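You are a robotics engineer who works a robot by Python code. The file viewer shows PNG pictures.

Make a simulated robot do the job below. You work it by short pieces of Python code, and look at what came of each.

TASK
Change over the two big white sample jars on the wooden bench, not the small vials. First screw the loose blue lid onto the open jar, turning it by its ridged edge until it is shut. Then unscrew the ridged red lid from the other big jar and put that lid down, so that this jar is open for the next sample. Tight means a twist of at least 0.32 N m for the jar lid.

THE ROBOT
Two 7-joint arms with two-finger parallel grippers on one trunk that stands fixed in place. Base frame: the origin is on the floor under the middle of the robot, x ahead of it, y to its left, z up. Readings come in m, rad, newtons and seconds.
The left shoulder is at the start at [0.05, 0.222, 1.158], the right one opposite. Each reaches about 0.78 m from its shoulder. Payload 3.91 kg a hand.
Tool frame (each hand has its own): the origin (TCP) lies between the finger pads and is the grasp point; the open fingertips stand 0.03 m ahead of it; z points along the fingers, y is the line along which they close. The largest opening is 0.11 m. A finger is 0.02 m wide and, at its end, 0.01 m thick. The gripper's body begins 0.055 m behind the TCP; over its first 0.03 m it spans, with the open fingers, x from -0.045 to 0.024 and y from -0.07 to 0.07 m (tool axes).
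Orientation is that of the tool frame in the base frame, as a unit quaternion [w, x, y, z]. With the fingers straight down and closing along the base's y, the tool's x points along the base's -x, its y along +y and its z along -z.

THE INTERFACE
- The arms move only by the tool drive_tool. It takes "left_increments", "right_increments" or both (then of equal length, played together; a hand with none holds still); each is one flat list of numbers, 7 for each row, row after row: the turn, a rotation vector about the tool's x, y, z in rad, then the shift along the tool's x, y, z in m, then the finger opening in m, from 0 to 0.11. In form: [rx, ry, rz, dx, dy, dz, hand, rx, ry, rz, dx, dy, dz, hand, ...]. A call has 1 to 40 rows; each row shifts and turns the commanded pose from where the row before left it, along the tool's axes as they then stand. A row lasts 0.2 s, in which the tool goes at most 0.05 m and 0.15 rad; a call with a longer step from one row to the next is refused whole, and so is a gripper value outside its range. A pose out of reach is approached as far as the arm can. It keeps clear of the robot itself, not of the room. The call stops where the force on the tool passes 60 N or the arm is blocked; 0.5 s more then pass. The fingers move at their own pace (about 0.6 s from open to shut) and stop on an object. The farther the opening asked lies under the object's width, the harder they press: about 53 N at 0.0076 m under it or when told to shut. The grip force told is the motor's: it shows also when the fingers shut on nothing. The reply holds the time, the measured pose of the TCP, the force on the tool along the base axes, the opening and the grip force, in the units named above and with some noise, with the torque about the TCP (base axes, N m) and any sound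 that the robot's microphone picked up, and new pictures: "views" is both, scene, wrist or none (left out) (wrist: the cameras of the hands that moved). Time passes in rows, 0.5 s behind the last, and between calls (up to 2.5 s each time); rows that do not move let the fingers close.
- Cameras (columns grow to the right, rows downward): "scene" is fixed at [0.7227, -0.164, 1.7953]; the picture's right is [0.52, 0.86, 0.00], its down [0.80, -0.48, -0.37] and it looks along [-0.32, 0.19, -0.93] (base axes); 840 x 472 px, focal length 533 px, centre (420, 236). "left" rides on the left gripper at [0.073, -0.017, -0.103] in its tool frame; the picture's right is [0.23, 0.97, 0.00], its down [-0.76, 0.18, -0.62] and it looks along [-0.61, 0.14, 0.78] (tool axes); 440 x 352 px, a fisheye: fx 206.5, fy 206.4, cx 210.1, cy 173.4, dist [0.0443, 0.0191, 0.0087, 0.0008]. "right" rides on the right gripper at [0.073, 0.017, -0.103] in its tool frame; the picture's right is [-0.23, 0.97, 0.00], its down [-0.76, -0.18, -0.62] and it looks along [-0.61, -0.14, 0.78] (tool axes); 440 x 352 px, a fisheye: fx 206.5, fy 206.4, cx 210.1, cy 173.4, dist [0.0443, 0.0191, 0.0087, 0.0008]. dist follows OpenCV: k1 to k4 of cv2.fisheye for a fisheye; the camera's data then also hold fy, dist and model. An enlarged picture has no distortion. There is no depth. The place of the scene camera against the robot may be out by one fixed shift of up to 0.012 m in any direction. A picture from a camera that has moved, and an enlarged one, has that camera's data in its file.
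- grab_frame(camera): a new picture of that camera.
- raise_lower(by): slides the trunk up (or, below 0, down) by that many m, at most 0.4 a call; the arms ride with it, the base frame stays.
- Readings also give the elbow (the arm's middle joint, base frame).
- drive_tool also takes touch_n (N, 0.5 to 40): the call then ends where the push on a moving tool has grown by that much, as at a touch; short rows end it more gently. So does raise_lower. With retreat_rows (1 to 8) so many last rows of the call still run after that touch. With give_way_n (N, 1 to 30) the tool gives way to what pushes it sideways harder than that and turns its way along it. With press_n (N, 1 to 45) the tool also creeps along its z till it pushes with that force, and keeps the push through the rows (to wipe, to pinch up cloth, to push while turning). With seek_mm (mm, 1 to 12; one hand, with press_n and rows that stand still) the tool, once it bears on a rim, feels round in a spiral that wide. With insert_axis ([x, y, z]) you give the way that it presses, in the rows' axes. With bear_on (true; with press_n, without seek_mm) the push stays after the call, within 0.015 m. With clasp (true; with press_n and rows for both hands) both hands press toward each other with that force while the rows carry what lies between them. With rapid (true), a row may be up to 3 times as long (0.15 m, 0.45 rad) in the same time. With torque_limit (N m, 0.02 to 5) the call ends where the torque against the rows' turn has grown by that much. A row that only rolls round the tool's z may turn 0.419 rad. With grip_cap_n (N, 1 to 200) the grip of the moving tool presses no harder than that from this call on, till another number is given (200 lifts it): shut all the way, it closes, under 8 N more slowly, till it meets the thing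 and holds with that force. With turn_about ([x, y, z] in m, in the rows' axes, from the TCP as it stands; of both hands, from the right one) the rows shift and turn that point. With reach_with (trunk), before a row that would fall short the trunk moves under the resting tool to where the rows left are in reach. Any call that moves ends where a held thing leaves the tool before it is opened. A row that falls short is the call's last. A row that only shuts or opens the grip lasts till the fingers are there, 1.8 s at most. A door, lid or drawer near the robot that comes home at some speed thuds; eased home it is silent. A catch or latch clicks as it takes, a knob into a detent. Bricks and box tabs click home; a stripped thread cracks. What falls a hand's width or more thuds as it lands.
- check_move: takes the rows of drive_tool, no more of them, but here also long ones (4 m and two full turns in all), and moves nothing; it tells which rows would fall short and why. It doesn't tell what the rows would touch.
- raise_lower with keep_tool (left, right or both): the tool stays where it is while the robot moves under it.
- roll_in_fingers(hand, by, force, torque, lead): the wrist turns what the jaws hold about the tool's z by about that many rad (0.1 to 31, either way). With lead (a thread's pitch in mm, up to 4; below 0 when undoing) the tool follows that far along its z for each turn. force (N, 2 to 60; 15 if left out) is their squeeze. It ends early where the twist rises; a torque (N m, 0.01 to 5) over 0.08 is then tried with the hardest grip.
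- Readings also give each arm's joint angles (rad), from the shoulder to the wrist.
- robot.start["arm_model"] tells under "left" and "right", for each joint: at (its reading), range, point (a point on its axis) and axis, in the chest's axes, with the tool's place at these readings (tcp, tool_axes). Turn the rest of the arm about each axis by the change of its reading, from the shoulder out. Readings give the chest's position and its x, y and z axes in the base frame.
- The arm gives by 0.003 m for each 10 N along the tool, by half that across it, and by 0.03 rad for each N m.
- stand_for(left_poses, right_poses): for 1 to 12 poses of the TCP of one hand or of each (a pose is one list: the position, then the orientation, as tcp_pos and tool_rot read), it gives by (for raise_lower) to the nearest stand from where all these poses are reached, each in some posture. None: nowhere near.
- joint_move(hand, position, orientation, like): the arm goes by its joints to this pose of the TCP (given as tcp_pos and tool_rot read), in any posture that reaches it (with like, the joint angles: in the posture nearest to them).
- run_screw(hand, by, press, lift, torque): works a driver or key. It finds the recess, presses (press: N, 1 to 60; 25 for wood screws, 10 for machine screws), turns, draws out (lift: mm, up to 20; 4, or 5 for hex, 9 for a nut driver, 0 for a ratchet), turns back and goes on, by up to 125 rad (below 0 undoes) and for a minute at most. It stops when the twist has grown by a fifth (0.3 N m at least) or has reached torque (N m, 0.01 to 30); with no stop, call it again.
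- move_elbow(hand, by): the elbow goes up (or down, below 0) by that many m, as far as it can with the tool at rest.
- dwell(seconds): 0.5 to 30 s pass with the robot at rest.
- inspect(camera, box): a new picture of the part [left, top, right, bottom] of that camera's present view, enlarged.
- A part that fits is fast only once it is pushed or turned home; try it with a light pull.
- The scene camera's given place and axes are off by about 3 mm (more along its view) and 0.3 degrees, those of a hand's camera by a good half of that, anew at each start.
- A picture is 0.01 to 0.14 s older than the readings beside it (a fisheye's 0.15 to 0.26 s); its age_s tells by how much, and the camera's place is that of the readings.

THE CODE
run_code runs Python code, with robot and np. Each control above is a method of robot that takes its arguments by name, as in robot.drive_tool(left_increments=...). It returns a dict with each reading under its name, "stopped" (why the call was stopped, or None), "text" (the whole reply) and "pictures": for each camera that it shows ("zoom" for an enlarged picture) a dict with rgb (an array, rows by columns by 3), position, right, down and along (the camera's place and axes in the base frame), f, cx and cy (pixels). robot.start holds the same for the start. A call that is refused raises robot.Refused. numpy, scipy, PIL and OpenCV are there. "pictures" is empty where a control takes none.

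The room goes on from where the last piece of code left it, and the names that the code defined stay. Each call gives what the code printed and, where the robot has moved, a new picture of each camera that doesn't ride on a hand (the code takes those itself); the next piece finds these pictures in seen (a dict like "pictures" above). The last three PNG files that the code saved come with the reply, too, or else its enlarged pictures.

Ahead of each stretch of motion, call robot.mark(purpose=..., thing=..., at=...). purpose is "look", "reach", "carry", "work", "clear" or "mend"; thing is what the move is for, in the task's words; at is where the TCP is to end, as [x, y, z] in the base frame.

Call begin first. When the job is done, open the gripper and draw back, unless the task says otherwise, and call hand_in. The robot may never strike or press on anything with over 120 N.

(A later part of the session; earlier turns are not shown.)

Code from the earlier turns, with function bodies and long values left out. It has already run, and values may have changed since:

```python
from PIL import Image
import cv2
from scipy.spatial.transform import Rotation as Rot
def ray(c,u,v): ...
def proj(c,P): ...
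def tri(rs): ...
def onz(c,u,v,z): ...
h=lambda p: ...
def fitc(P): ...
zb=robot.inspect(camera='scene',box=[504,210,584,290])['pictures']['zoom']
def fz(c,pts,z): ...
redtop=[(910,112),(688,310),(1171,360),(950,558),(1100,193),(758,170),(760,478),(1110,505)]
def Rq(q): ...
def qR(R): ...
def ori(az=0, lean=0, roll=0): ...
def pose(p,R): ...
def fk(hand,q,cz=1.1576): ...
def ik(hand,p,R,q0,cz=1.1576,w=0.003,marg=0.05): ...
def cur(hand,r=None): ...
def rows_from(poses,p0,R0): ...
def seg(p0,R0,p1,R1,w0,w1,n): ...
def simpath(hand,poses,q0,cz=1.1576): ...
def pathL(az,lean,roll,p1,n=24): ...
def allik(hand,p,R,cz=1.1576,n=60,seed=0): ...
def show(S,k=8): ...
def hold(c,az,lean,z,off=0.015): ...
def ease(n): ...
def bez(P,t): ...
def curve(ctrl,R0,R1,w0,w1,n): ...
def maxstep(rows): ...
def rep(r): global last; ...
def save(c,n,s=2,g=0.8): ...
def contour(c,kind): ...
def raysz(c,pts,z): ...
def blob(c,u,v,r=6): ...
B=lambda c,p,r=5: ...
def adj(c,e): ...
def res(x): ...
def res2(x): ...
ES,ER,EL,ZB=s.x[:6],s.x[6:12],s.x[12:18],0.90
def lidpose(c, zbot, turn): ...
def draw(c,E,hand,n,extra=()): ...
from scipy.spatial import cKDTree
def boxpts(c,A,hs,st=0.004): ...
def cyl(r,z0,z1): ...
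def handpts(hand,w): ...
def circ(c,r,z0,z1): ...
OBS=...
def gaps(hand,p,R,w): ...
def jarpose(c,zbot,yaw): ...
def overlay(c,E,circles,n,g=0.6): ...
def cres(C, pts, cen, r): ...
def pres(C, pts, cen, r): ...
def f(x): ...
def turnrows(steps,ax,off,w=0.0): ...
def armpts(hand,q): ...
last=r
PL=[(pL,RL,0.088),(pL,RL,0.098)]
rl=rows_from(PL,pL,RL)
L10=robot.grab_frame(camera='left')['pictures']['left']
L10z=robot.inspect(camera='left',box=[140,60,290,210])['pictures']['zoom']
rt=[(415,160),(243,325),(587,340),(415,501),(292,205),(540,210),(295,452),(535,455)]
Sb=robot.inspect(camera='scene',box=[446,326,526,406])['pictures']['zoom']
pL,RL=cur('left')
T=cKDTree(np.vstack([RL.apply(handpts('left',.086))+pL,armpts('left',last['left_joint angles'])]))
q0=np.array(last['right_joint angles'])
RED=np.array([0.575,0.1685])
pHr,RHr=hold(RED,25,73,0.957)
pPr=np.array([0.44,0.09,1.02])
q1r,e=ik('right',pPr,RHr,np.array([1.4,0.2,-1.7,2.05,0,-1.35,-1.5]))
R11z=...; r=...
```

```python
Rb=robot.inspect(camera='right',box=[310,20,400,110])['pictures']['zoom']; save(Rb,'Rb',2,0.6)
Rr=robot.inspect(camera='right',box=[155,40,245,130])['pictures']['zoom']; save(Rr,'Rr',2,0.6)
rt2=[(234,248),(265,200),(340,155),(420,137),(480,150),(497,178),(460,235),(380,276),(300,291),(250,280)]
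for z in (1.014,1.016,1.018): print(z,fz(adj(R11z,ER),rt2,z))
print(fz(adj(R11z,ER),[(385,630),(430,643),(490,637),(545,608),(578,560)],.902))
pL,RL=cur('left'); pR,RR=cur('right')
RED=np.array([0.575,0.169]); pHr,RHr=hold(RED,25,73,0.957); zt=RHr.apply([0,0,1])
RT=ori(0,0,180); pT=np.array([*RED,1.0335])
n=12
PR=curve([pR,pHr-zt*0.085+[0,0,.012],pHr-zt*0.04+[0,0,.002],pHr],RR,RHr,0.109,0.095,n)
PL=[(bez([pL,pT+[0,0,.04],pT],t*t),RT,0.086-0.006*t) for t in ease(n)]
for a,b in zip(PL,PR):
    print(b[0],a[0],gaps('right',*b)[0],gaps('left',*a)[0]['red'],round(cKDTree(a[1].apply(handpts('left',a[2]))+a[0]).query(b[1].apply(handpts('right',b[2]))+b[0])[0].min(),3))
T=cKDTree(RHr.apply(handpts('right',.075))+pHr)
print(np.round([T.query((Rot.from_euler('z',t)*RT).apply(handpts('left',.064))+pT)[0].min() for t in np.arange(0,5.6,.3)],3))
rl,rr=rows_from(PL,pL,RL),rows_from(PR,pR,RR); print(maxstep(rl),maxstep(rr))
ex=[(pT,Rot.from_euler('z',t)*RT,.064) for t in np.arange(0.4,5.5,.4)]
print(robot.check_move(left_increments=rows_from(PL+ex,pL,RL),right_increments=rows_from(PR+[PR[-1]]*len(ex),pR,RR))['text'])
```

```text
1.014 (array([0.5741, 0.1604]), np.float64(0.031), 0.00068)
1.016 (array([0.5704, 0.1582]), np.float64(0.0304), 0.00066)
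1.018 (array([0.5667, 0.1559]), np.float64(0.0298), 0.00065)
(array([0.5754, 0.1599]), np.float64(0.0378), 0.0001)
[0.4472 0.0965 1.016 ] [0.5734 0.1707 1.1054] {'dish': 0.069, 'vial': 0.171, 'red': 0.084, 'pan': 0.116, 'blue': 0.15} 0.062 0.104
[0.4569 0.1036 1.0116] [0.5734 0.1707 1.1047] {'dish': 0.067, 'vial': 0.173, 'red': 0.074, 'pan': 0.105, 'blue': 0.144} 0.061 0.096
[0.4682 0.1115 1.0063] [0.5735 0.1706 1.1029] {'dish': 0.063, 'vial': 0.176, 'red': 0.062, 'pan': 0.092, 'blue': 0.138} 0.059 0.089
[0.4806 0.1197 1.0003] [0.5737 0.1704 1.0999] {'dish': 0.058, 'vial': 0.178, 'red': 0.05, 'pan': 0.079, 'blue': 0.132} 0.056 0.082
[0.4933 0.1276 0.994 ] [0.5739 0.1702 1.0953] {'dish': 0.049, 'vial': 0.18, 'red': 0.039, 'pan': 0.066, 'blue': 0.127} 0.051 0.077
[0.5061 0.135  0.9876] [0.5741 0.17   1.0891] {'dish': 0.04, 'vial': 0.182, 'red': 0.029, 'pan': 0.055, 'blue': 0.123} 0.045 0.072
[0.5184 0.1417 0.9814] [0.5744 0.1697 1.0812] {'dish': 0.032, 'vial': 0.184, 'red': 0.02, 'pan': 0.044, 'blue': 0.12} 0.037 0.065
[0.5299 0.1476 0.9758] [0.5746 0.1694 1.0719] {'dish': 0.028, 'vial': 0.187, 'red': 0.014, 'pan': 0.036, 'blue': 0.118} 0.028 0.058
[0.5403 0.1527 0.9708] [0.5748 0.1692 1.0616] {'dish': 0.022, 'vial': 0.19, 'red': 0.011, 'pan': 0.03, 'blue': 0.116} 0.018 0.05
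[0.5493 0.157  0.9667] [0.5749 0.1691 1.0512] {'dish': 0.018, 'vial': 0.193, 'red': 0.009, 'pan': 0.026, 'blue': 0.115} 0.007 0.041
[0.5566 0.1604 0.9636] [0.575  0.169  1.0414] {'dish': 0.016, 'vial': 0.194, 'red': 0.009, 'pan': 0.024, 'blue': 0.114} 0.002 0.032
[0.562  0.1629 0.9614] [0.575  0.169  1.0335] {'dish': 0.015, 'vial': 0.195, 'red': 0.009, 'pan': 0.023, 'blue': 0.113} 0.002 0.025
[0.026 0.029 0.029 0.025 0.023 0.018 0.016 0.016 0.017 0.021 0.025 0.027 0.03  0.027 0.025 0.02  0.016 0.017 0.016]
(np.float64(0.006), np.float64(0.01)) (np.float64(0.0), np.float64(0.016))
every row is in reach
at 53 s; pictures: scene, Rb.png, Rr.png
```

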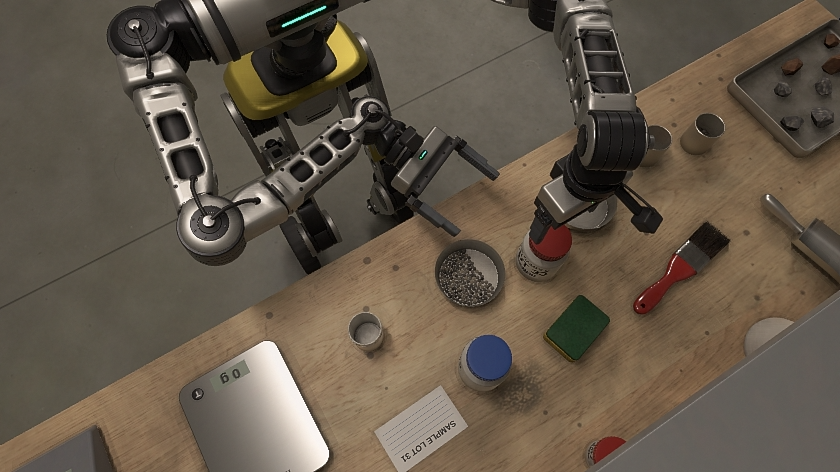

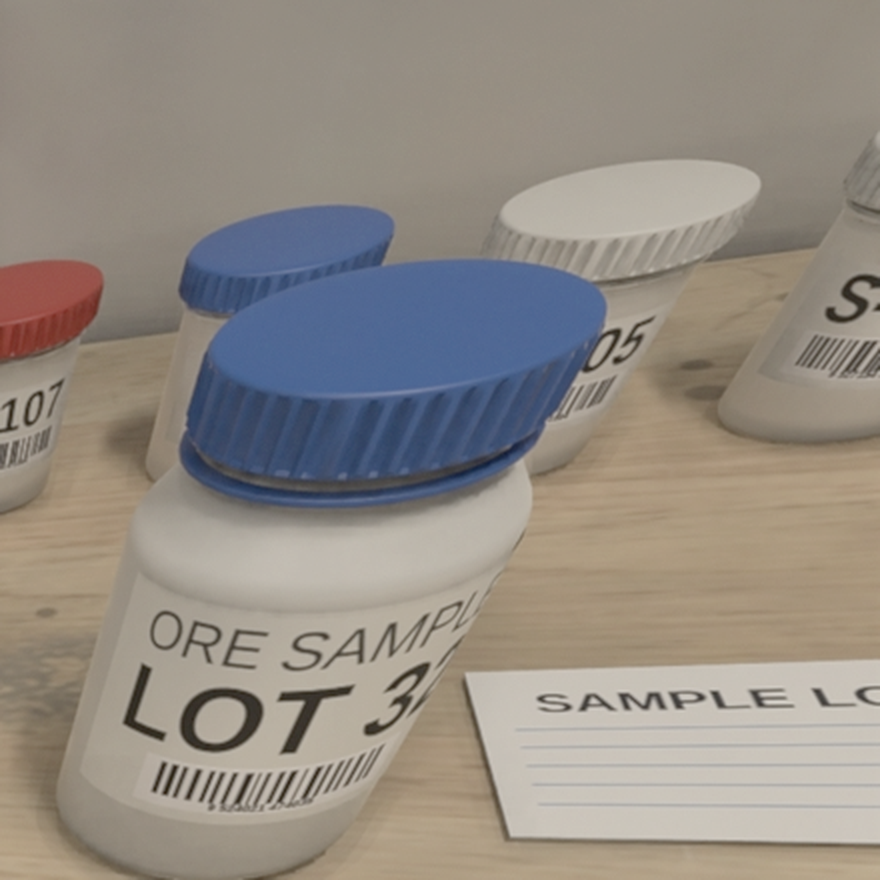

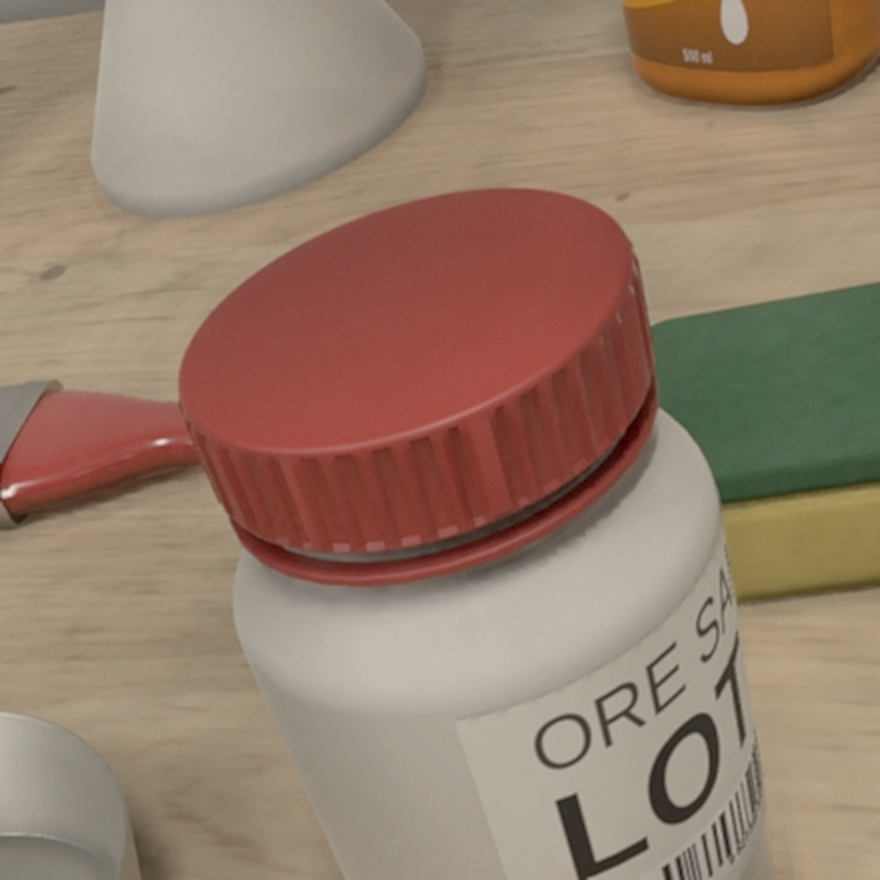

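```python
print({k:v for k,v in R11z.items() if k!='rgb'}); print({k:v for k,v in Rr.items() if k!='rgb'}); print(ER)
rt3=[(180,385),(215,310),(340,228),(500,188),(590,205),(632,250),(590,335),(470,412),(300,452),(205,432)]
for z in (1.014,1.016): print(z,fz(adj(Rr,ER),rt3,z),fz(Rr,rt3,z))
bt3=[(208,358),(250,310),(360,272),(480,260),(570,275),(606,312),(560,355),(450,388),(320,397),(240,386)]
for z in (1.014,1.016): print('blue',z,fz(adj(Rb,ER),bt3,z))
for u in ((78,613),(130,705),(806,452),(806,572)):
    o,d=ray(adj(R11z,ER),*h(u)); o=RR.inv().apply(o-pR); d=RR.inv().apply(d); print(o+d*(0.03-o[2])/d[2])
print(RR.as_matrix()); print(fk('right',last['right_joint angles'],1.1593)[:2])
Sh=robot.inspect(camera='scene',box=[380,110,520,250])['pictures']['zoom']; draw(Sh,ES,'right','a')
```

```text
{'position': array([0.3778, 0.0428, 1.1199]), 'right': array([ 0.3507, -0.9115, -0.215 ]), 'down': array([-0.815 , -0.184 , -0.5495]), 'along': array([ 0.4613,  0.368 , -0.8073]), 'f': 476.9, 'cx': 220.1, 'cy': 371.0, 'age_s': 0.229}
{'position': array([0.3778, 0.0428, 1.1199]), 'right': array([ 0.3507, -0.9115, -0.215 ]), 'down': array([-0.815 , -0.184 , -0.5495]), 'along': array([ 0.4613,  0.368 , -0.8073]), 'f': 819.8, 'cx': 267.6, 'cy': 614.7, 'age_s': 0.229}
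[ 0.0023 -0.001   0.0012  0.0016 -0.0012  0.0009]
1.014 (array([0.5744, 0.1609]), np.float64(0.031), 0.00059) (array([0.573 , 0.1628]), np.float64(0.0311), 0.00064)
1.016 (array([0.5707, 0.1586]), np.float64(0.0304), 0.00058) (array([0.5693, 0.1605]), np.float64(0.0305), 0.00063)
blue 1.014 (array([ 0.6806, -0.0253]), np.float64(0.0327), 0.00112)
blue 1.016 (array([ 0.6748, -0.0241]), np.float64(0.032), 0.0011)
[ 0.0112 -0.0537  0.03  ]
[-0.0073 -0.0533  0.03  ]
[0.0118 0.0582 0.03  ]
[-0.0076  0.0583  0.03  ]
[[ 0.2618  0.4208  0.8686]
 [ 0.125  -0.9072  0.4018]
 [ 0.957   0.0034 -0.2901]]
(array([0.4398, 0.0901, 1.0188]), array([[ 0.2625,  0.4213,  0.8681],
       [ 0.125 , -0.9069,  0.4023],
       [ 0.9568,  0.0029, -0.2908]]))
at 53 s; pictures: a.png
```

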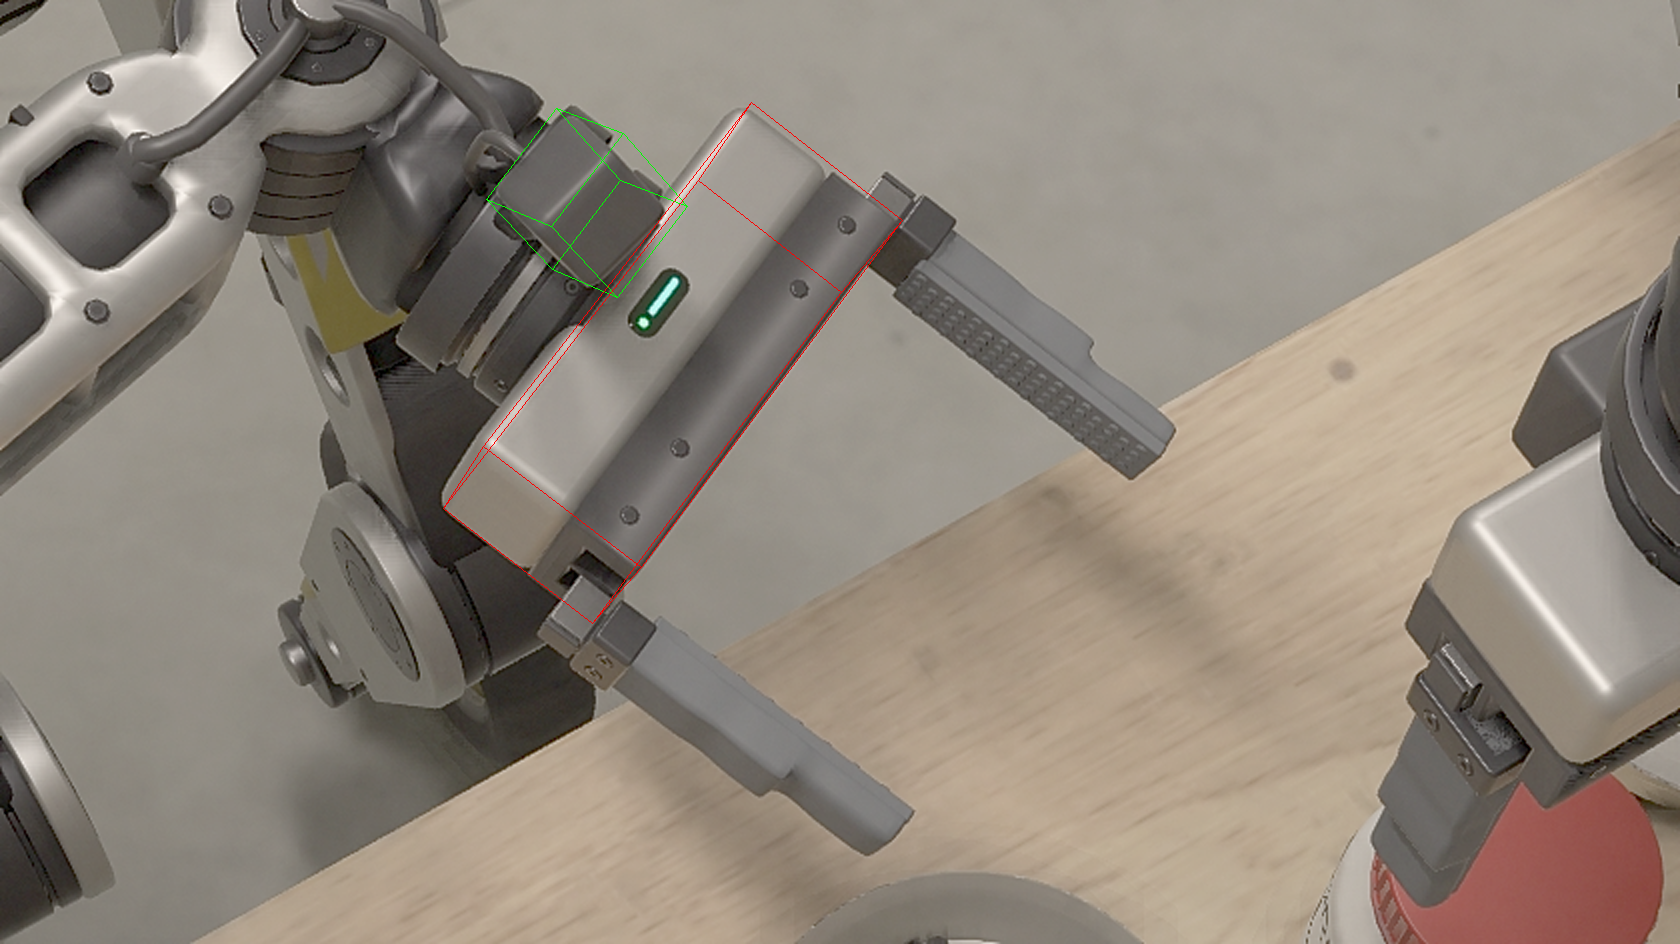

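```python
R12=robot.grab_frame(camera='right')['pictures']['right']
cr=contour(R12,'red'); print(cr[:,0].min(),cr[:,0].max(),cr[:,1].min(),cr[:,1].max())
cs=[(np.array([0.575,0.169,1.016]),.032,(0,255,0)),(np.array([0.575,0.169,.901]),.037,(0,255,0)),(np.array([0.6775,-0.017,1.016]),.032,(0,255,0)),(np.array([0.537,0.051,.931]),.06,(255,255,0))]
def ov2(c,E,circles,n,s=3):
    x=cv2.resize(c['rgb'],None,fx=s,fy=s,interpolation=cv2.INTER_CUBIC); C=adj(c,E)
    for cen,r,col in circles:
        a=np.linspace(0,6.283,60); P=np.c_[cen[0]+r*np.cos(a),cen[1]+r*np.sin(a),cen[2]+0*a]
        for u in (proj(C,P)+.5)*s-.5: cv2.circle(x,(int(u[0]),int(u[1])),1,col,-1)
    for sx in (-1,1):
        for sy in (-1,1):
            u=(proj(C,pR+RR.apply([.01*sx,.056*sy,.03]))[0]+.5)*s-.5; cv2.circle(x,(int(u[0]),int(u[1])),3,(255,0,0),-1)
    Image.fromarray(x).save(n+'.png')
ov2(R12,ER,cs,'o1'); ov2(R11z,ER,cs,'o2',2)
```

```text
149.0 223.0 55.0 94.0
at 53 s; pictures: o1.png, o2.png
```

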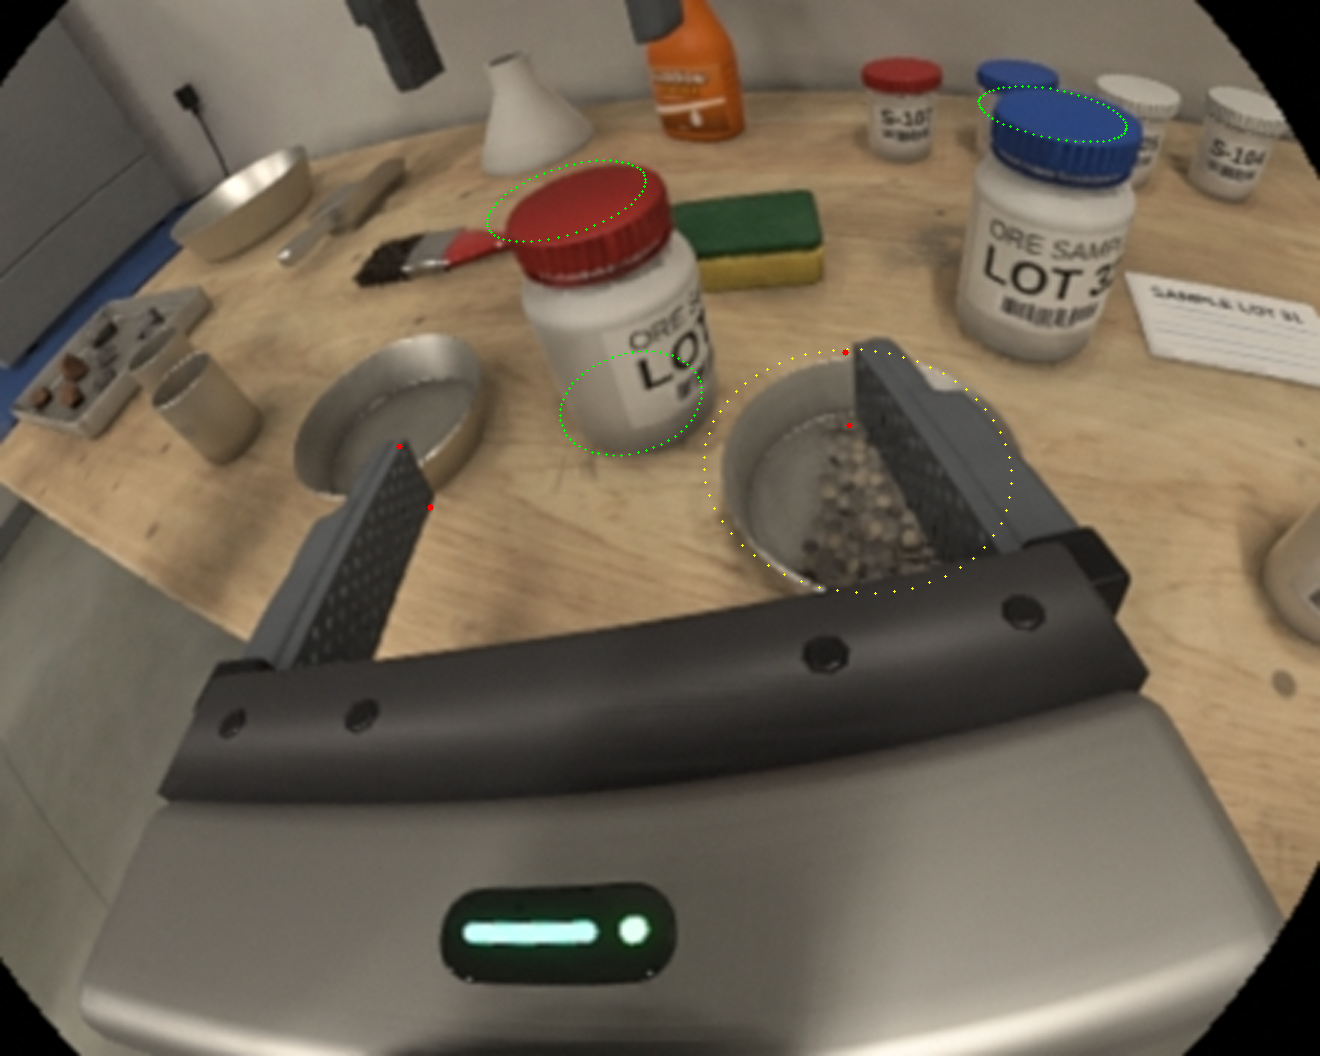

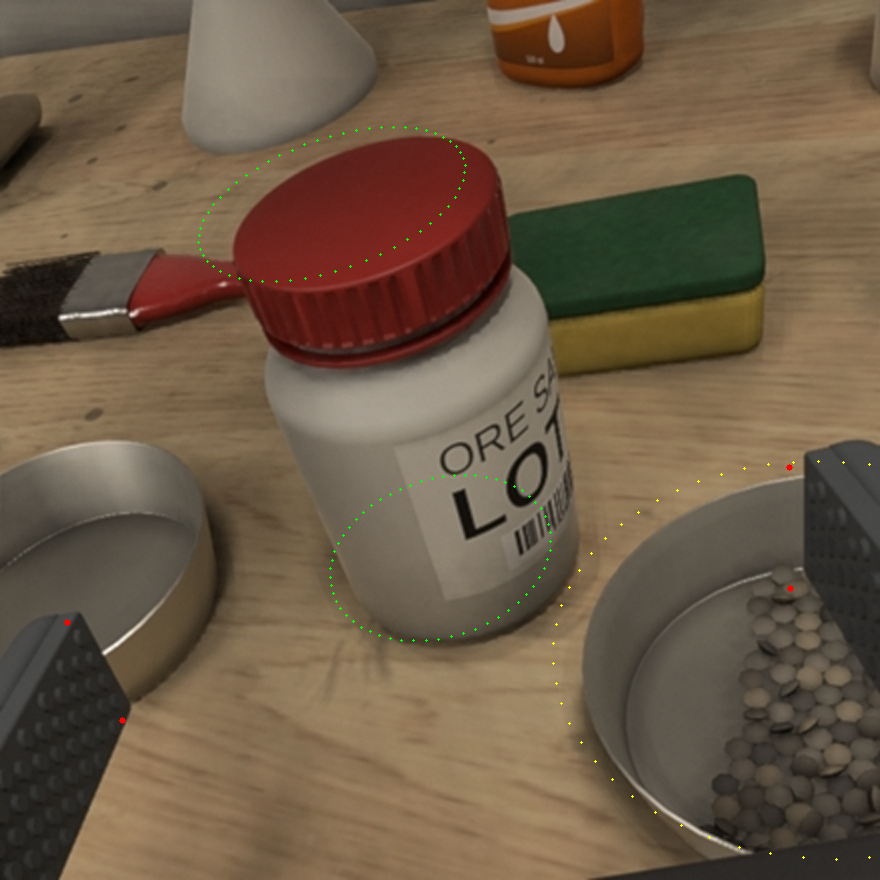

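```python
RED=np.array([0.5755,0.166]); pHr,RHr=hold(RED,25,73,0.957); zt=RHr.apply([0,0,1])
pR,RR=cur('right')
PR=curve([pR,pHr-zt*0.085+[0,0,.012],pHr-zt*0.04+[0,0,.002],pHr],RR,RHr,0.11,0.105,10)
print(gaps('right',*PR[-1]))
robot.mark(purpose='reach',thing='jar with the red lid',at=[float(x) for x in pHr])
r=robot.drive_tool(right_increments=rows_from(PR,pR,RR)); rep(r); print(pHr)
pR,RR=cur('right')
R13=robot.inspect(camera='right',box=[110,40,320,230])['pictures']['zoom']; ov2(R13,ER,cs,'o1',2)
L13=robot.inspect(camera='left',box=[140,50,290,200])['pictures']['zoom']; ov2(L13,EL,cs,'o2',2)
S13=robot.inspect(camera='scene',box=[480,190,590,300])['pictures']['zoom']; ov2(S13,ES,cs,'o3',2)
```

```text
({'dish': 0.012, 'vial': 0.191, 'red': 0.011, 'pan': 0.021, 'blue': 0.105}, 0.035)
clock: 55.8
left_tcp_pos: [0.5734, 0.1708, 1.1054]
left_tool_rot: [0.0, 1.0, 0.002, 0.002]
left_contact_force: [-0.3, -0.3, -0.2]
left_ft_torque: [-0.01, 0.01, 0.01]
left_width: 0.086
left_grip_force: 0.1
left_joint angles: [1.806, 0.354, -1.532, 0.915, 1.674, -1.798, -2.56]
left_elbow: [0.3278, 0.3058, 1.2262]
right_tcp_pos: [0.5628, 0.1586, 0.9614]
right_tool_rot: [-0.13, 0.786, 0.172, 0.579]
right_contact_force: [-0.1, 0.8, 0.5]
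right_ft_torque: [-0.01, 0.0, -0.04]
right_width: 0.1055
right_grip_force: 0.0
right_joint angles: [1.307, -0.035, -1.73, 1.337, -0.002, -0.953, -1.529]
right_elbow: [0.3333, -0.1923, 1.0807]
right joints allow a turn about the tool's z of: [3.142, -2.269]
trunk travel left (down, up): [-0.401, 0.082]
chest position: [0.0006, 0.001, 1.1593]
chest axes: [[1.0, 0.0, 0.0], [0.0, 1.0, 0.0], [0.0, 0.0, 1.0]]
[0.5625 0.1599 0.9614]
at 56 s; pictures: scene, o1.png, o2.png, o3.png
```

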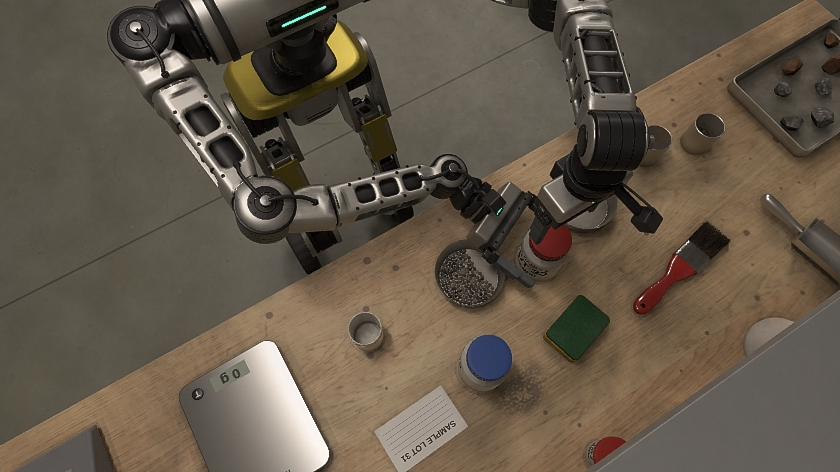

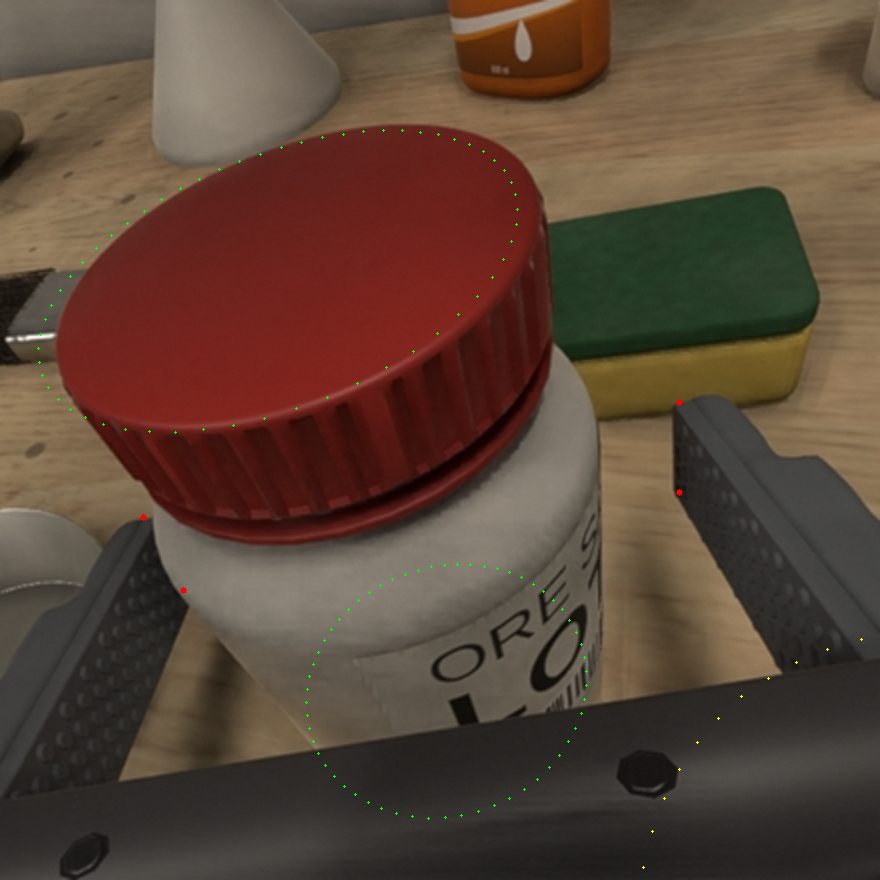

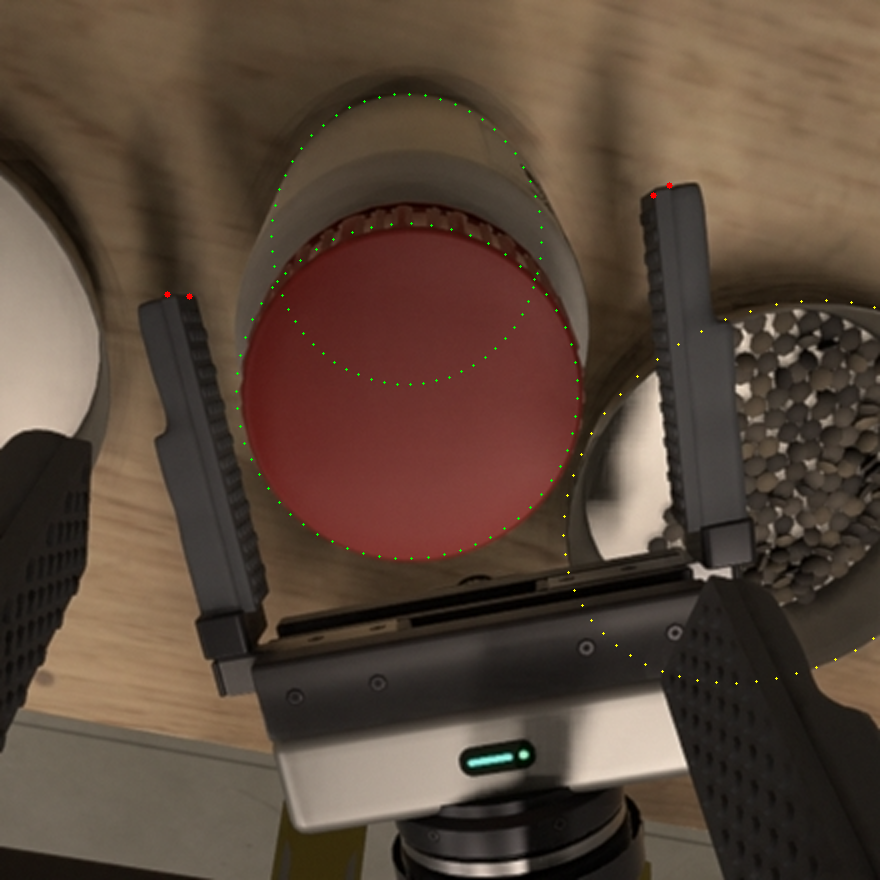

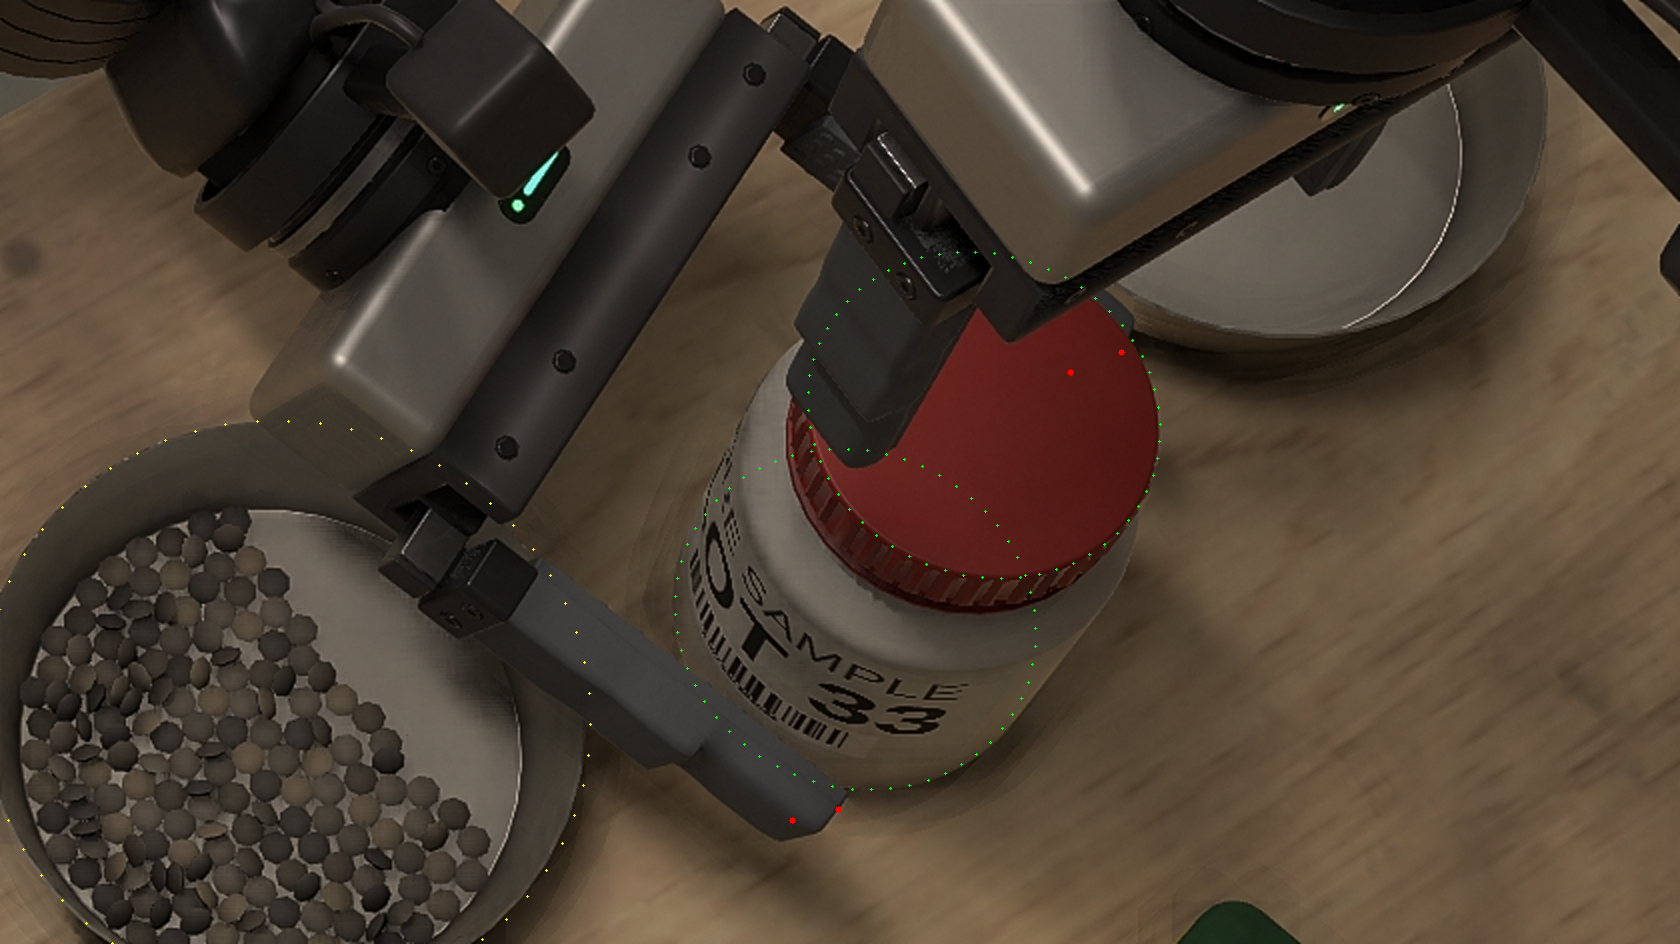

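```python
pL,RL=cur('left'); pR,RR=cur('right')
p2=pR+0.0025*np.array([-0.423,0.906,0])
RT=ori(0,0,180); pT=np.array([0.5748,0.1678,1.0335])
PL=curve([pL,pT+[0,0,.04],pT],RL,RT,0.086,0.08,7)
PR=[((pR+p2)/2,RR,0.097),(p2,RR,0.088),(p2,RR,0.08)]+[(p2,RR,0.0)]*4
robot.mark(purpose='reach',thing='red lid',at=[float(x) for x in pT])
r=robot.drive_tool(left_increments=rows_from(PL,pL,RL),right_increments=rows_from(PR,pR,RR)); rep(r)
pR,RR=cur('right')
R14=robot.inspect(camera='right',box=[110,40,320,230])['pictures']['zoom']; save(R14,'R14',2,0.6)
L14=robot.inspect(camera='left',box=[125,65,300,220])['pictures']['zoom']; save(L14,'L14',2,0.6)
```

```text
clock: 57.7
left_tcp_pos: [0.576, 0.1662, 1.034]
left_tool_rot: [-0.002, 1.0, -0.003, -0.002]
left_contact_force: [1.0, -0.5, -0.1]
left_ft_torque: [0.0, 0.01, 0.02]
left_width: 0.0804
left_grip_force: 0.0
left_joint angles: [1.677, 0.386, -1.541, 1.0, 1.614, -1.688, -2.529]
left_elbow: [0.3336, 0.3172, 1.1896]
right_tcp_pos: [0.5618, 0.1616, 0.9619]
right_tool_rot: [-0.129, 0.786, 0.171, 0.58]
right_contact_force: [0.1, -0.3, -0.2]
right_ft_torque: [-0.03, -0.03, 0.0]
right_width: 0.0735
right_grip_force: 52.6
right_joint angles: [1.306, -0.042, -1.73, 1.335, -0.002, -0.956, -1.529]
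right_elbow: [0.3343, -0.1895, 1.0785]
left joints allow a turn about the tool's z of: [0.349, -5.585]
right joints allow a turn about the tool's z of: [3.142, -2.269]
trunk travel left (down, up): [-0.401, 0.082]
chest position: [0.0006, 0.001, 1.1593]
chest axes: [[1.0, 0.0, 0.0], [0.0, 1.0, 0.0], [0.0, 0.0, 1.0]]
at 58 s; pictures: scene, R14.png, L14.png
```

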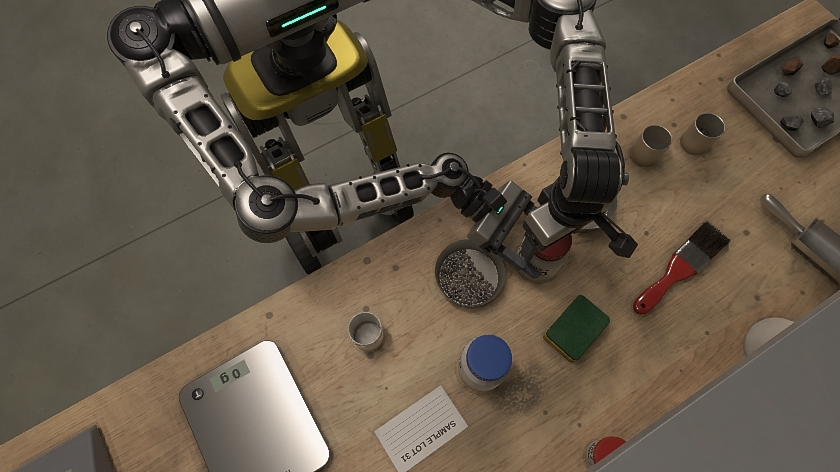

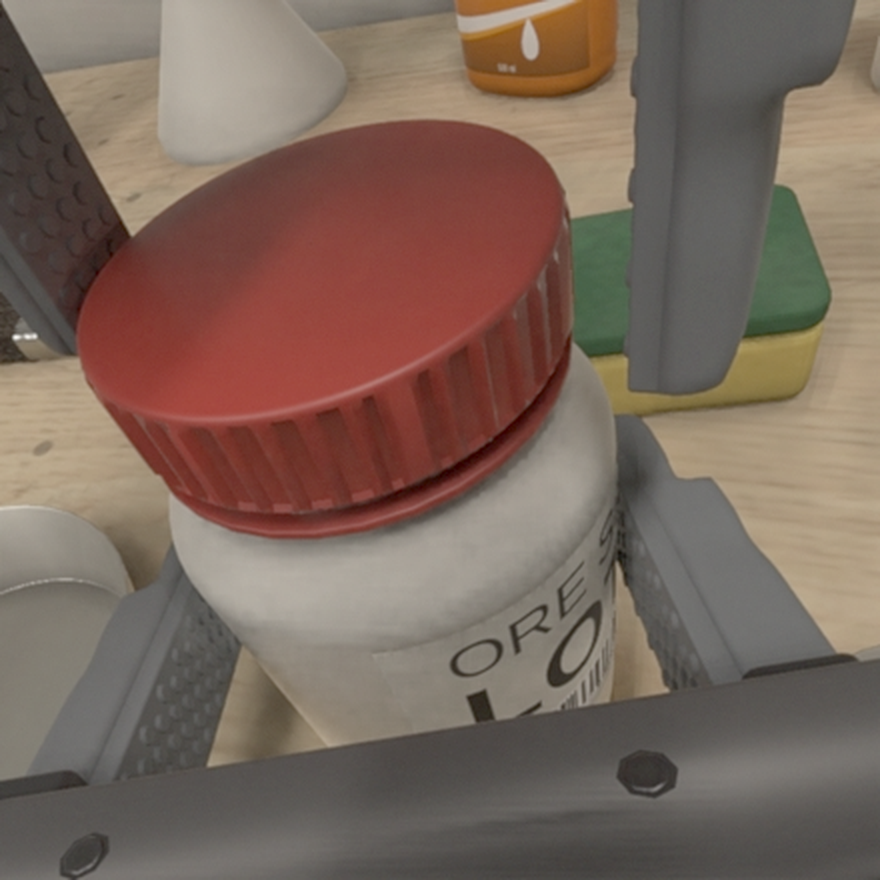

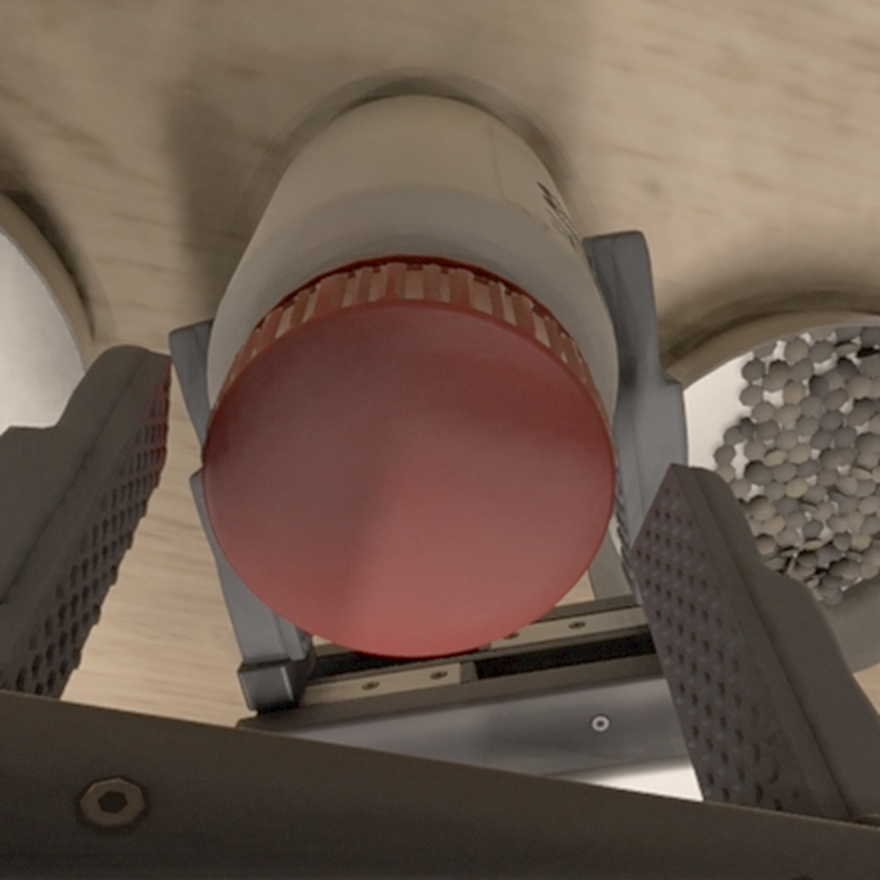

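```python
pL,RL=cur('left')
rt4=[(410,301),(203,465),(615,478),(410,657),(250,365),(570,372),(260,597),(555,600),(325,318),(500,320)]
for z in (1.014,1.016,1.018): print(z,fz(adj(L14,EL),rt4,z),fz(adj(L10z,EL),rt,z))
for u in ((171,356),(165,450),(673,464),(633,550)):
    o,d=ray(adj(L14,EL),*h(u)); o=RL.inv().apply(o-pL); d=RL.inv().apply(d); print(o+d*(0.03-o[2])/d[2])
print(pL+RL.apply([0,0,.025]),pR+RR.apply([0,0,.015]))
```

```text
1.014 (array([0.5722, 0.1669]), np.float64(0.0326), 0.00029) (array([0.5742, 0.1673]), np.float64(0.0324), 0.0003)
1.016 (array([0.5735, 0.1671]), np.float64(0.0321), 0.00029) (array([0.575 , 0.1675]), np.float64(0.0321), 0.0003)
1.018 (array([0.5747, 0.1674]), np.float64(0.0315), 0.00028) (array([0.5757, 0.1677]), np.float64(0.0317), 0.0003)
[ 0.0078 -0.041   0.03  ]
[-0.009 -0.041  0.03 ]
[0.0079 0.0422 0.03  ]
[-0.0103  0.0421  0.03  ]
[0.5759 0.1663 1.009 ] [0.5748 0.1676 0.9575]
at 58 s; pictures: none, as the robot has not moved
```

```python
pT=np.array([0.5746,0.1675,1.0335])
r=robot.drive_tool(left_increments=rows_from([(pT,RT,0.072),(pT,RT,0.0),(pT,RT,0.0)],pL,RL)); last=r
print({k:r[k] for k in ('stopped','left_tcp_pos','left_tool_rot','left_width','left_grip_force','left_mean force','right_mean force') if k in r})
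pG2,RG2=cur('left')
steps=[0.04,0.07,0.1,0.15,0.22]+[0.3]*15+[0.15,0.07]
rows=[]
for a in steps: rows+=[0,0,-a,0,0,-a*0.0005,0.0]
print(sum(steps))
ck=robot.check_move(left_increments=rows); print(ck['text'])
if 'every row' in ck['text'] and 0.06<r['left_width']<0.066:
    robot.mark(purpose='work',thing='red lid',at=[0.5746,0.1675,1.036])
    r=robot.drive_tool(left_increments=rows,torque_limit=1.5); rep(r)
    R15=robot.inspect(camera='right',box=[110,40,320,230])['pictures']['zoom']; save(R15,'R15',2,0.6)
```

```text
{'stopped': None, 'left_tcp_pos': [0.5745, 0.1682, 1.0337], 'left_tool_rot': [0.002, 1.0, 0.002, 0.001], 'left_width': 0.0628, 'left_grip_force': 52.6, 'left_mean force': [0.71, -0.06, 1.9], 'right_mean force': [-0.74, -0.86, -0.02]}
5.3
every row is in reach
clock: 64.1
left_tcp_pos: [0.5746, 0.1687, 1.0358]
left_tool_rot: [0.001, 0.882, -0.471, 0.001]
left_contact_force: [2.2, -1.1, 4.9]
left_ft_torque: [0.06, -0.02, -0.04]
left_width: 0.0628
left_grip_force: 53.0
left_joint angles: [1.74, 0.398, -1.667, 1.016, 1.721, -1.623, 2.775]
left_elbow: [0.329, 0.3172, 1.2068]
right_tcp_pos: [0.5601, 0.1621, 0.9619]
right_tool_rot: [-0.129, 0.784, 0.176, 0.581]
right_contact_force: [-2.7, 0.6, -0.3]
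right_ft_torque: [-0.16, -0.11, 0.03]
right_width: 0.0721
right_grip_force: 47.7
right_joint angles: [1.302, -0.038, -1.735, 1.335, -0.012, -0.951, -1.527]
right_elbow: [0.3345, -0.1907, 1.0846]
left joints allow a turn about the tool's z of: [5.76, -0.175]
trunk travel left (down, up): [-0.401, 0.082]
chest position: [0.001, 0.0001, 1.1622]
chest axes: [[1.0, 0.0, 0.0003], [0.0, 1.0, 0.0002], [-0.0003, -0.0002, 1.0]]
at 64 s; pictures: scene, R15.png
```

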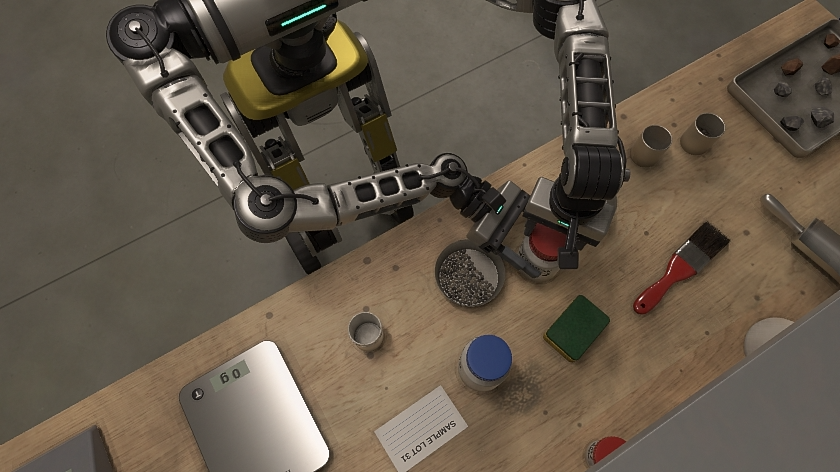

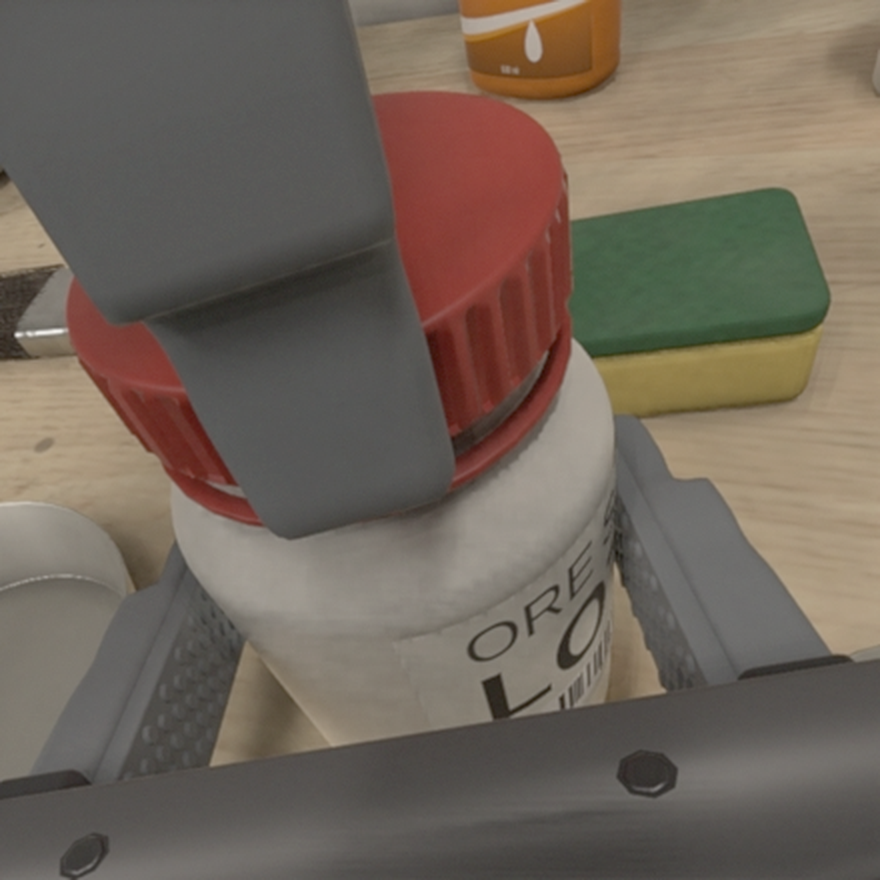

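```python
robot.mark(purpose='carry',thing='red lid',at=[0.5746,0.168,1.054])
r=robot.drive_tool(left_increments=[0,0,0,0,0,-0.002,0.0]*2+[0,0,0,0,0,-0.0045,0.0]*3,touch_n=10); rep(r)
R16=robot.inspect(camera='right',box=[110,10,320,220])['pictures']['zoom']; save(R16,'R16',2,0.6)
```

```text
clock: 65.5
left_tcp_pos: [0.5736, 0.1679, 1.0515]
left_tool_rot: [0.002, 0.883, -0.469, 0.001]
left_contact_force: [0.8, -0.4, -0.1]
left_ft_torque: [0.01, -0.03, 0.02]
left_width: 0.0628
left_grip_force: 53.6
left_joint angles: [1.761, 0.394, -1.653, 1.005, 1.728, -1.655, 2.775]
left_elbow: [0.3273, 0.3188, 1.2139]
right_tcp_pos: [0.5609, 0.1612, 0.9616]
right_tool_rot: [-0.131, 0.785, 0.175, 0.579]
right_contact_force: [-0.5, -0.7, 0.4]
right_ft_torque: [-0.09, -0.03, -0.03]
right_width: 0.0721
right_grip_force: 47.7
right_joint angles: [1.302, -0.04, -1.731, 1.332, -0.007, -0.949, -1.527]
right_elbow: [0.3345, -0.1907, 1.0846]
left joints allow a turn about the tool's z of: [5.76, -0.175]
trunk travel left (down, up): [-0.401, 0.082]
chest position: [0.0013, 0.0002, 1.1622]
chest axes: [[1.0, 0.0, 0.0], [0.0, 1.0, 0.0], [0.0, 0.0, 1.0]]
at 66 s; pictures: scene, R16.png
```

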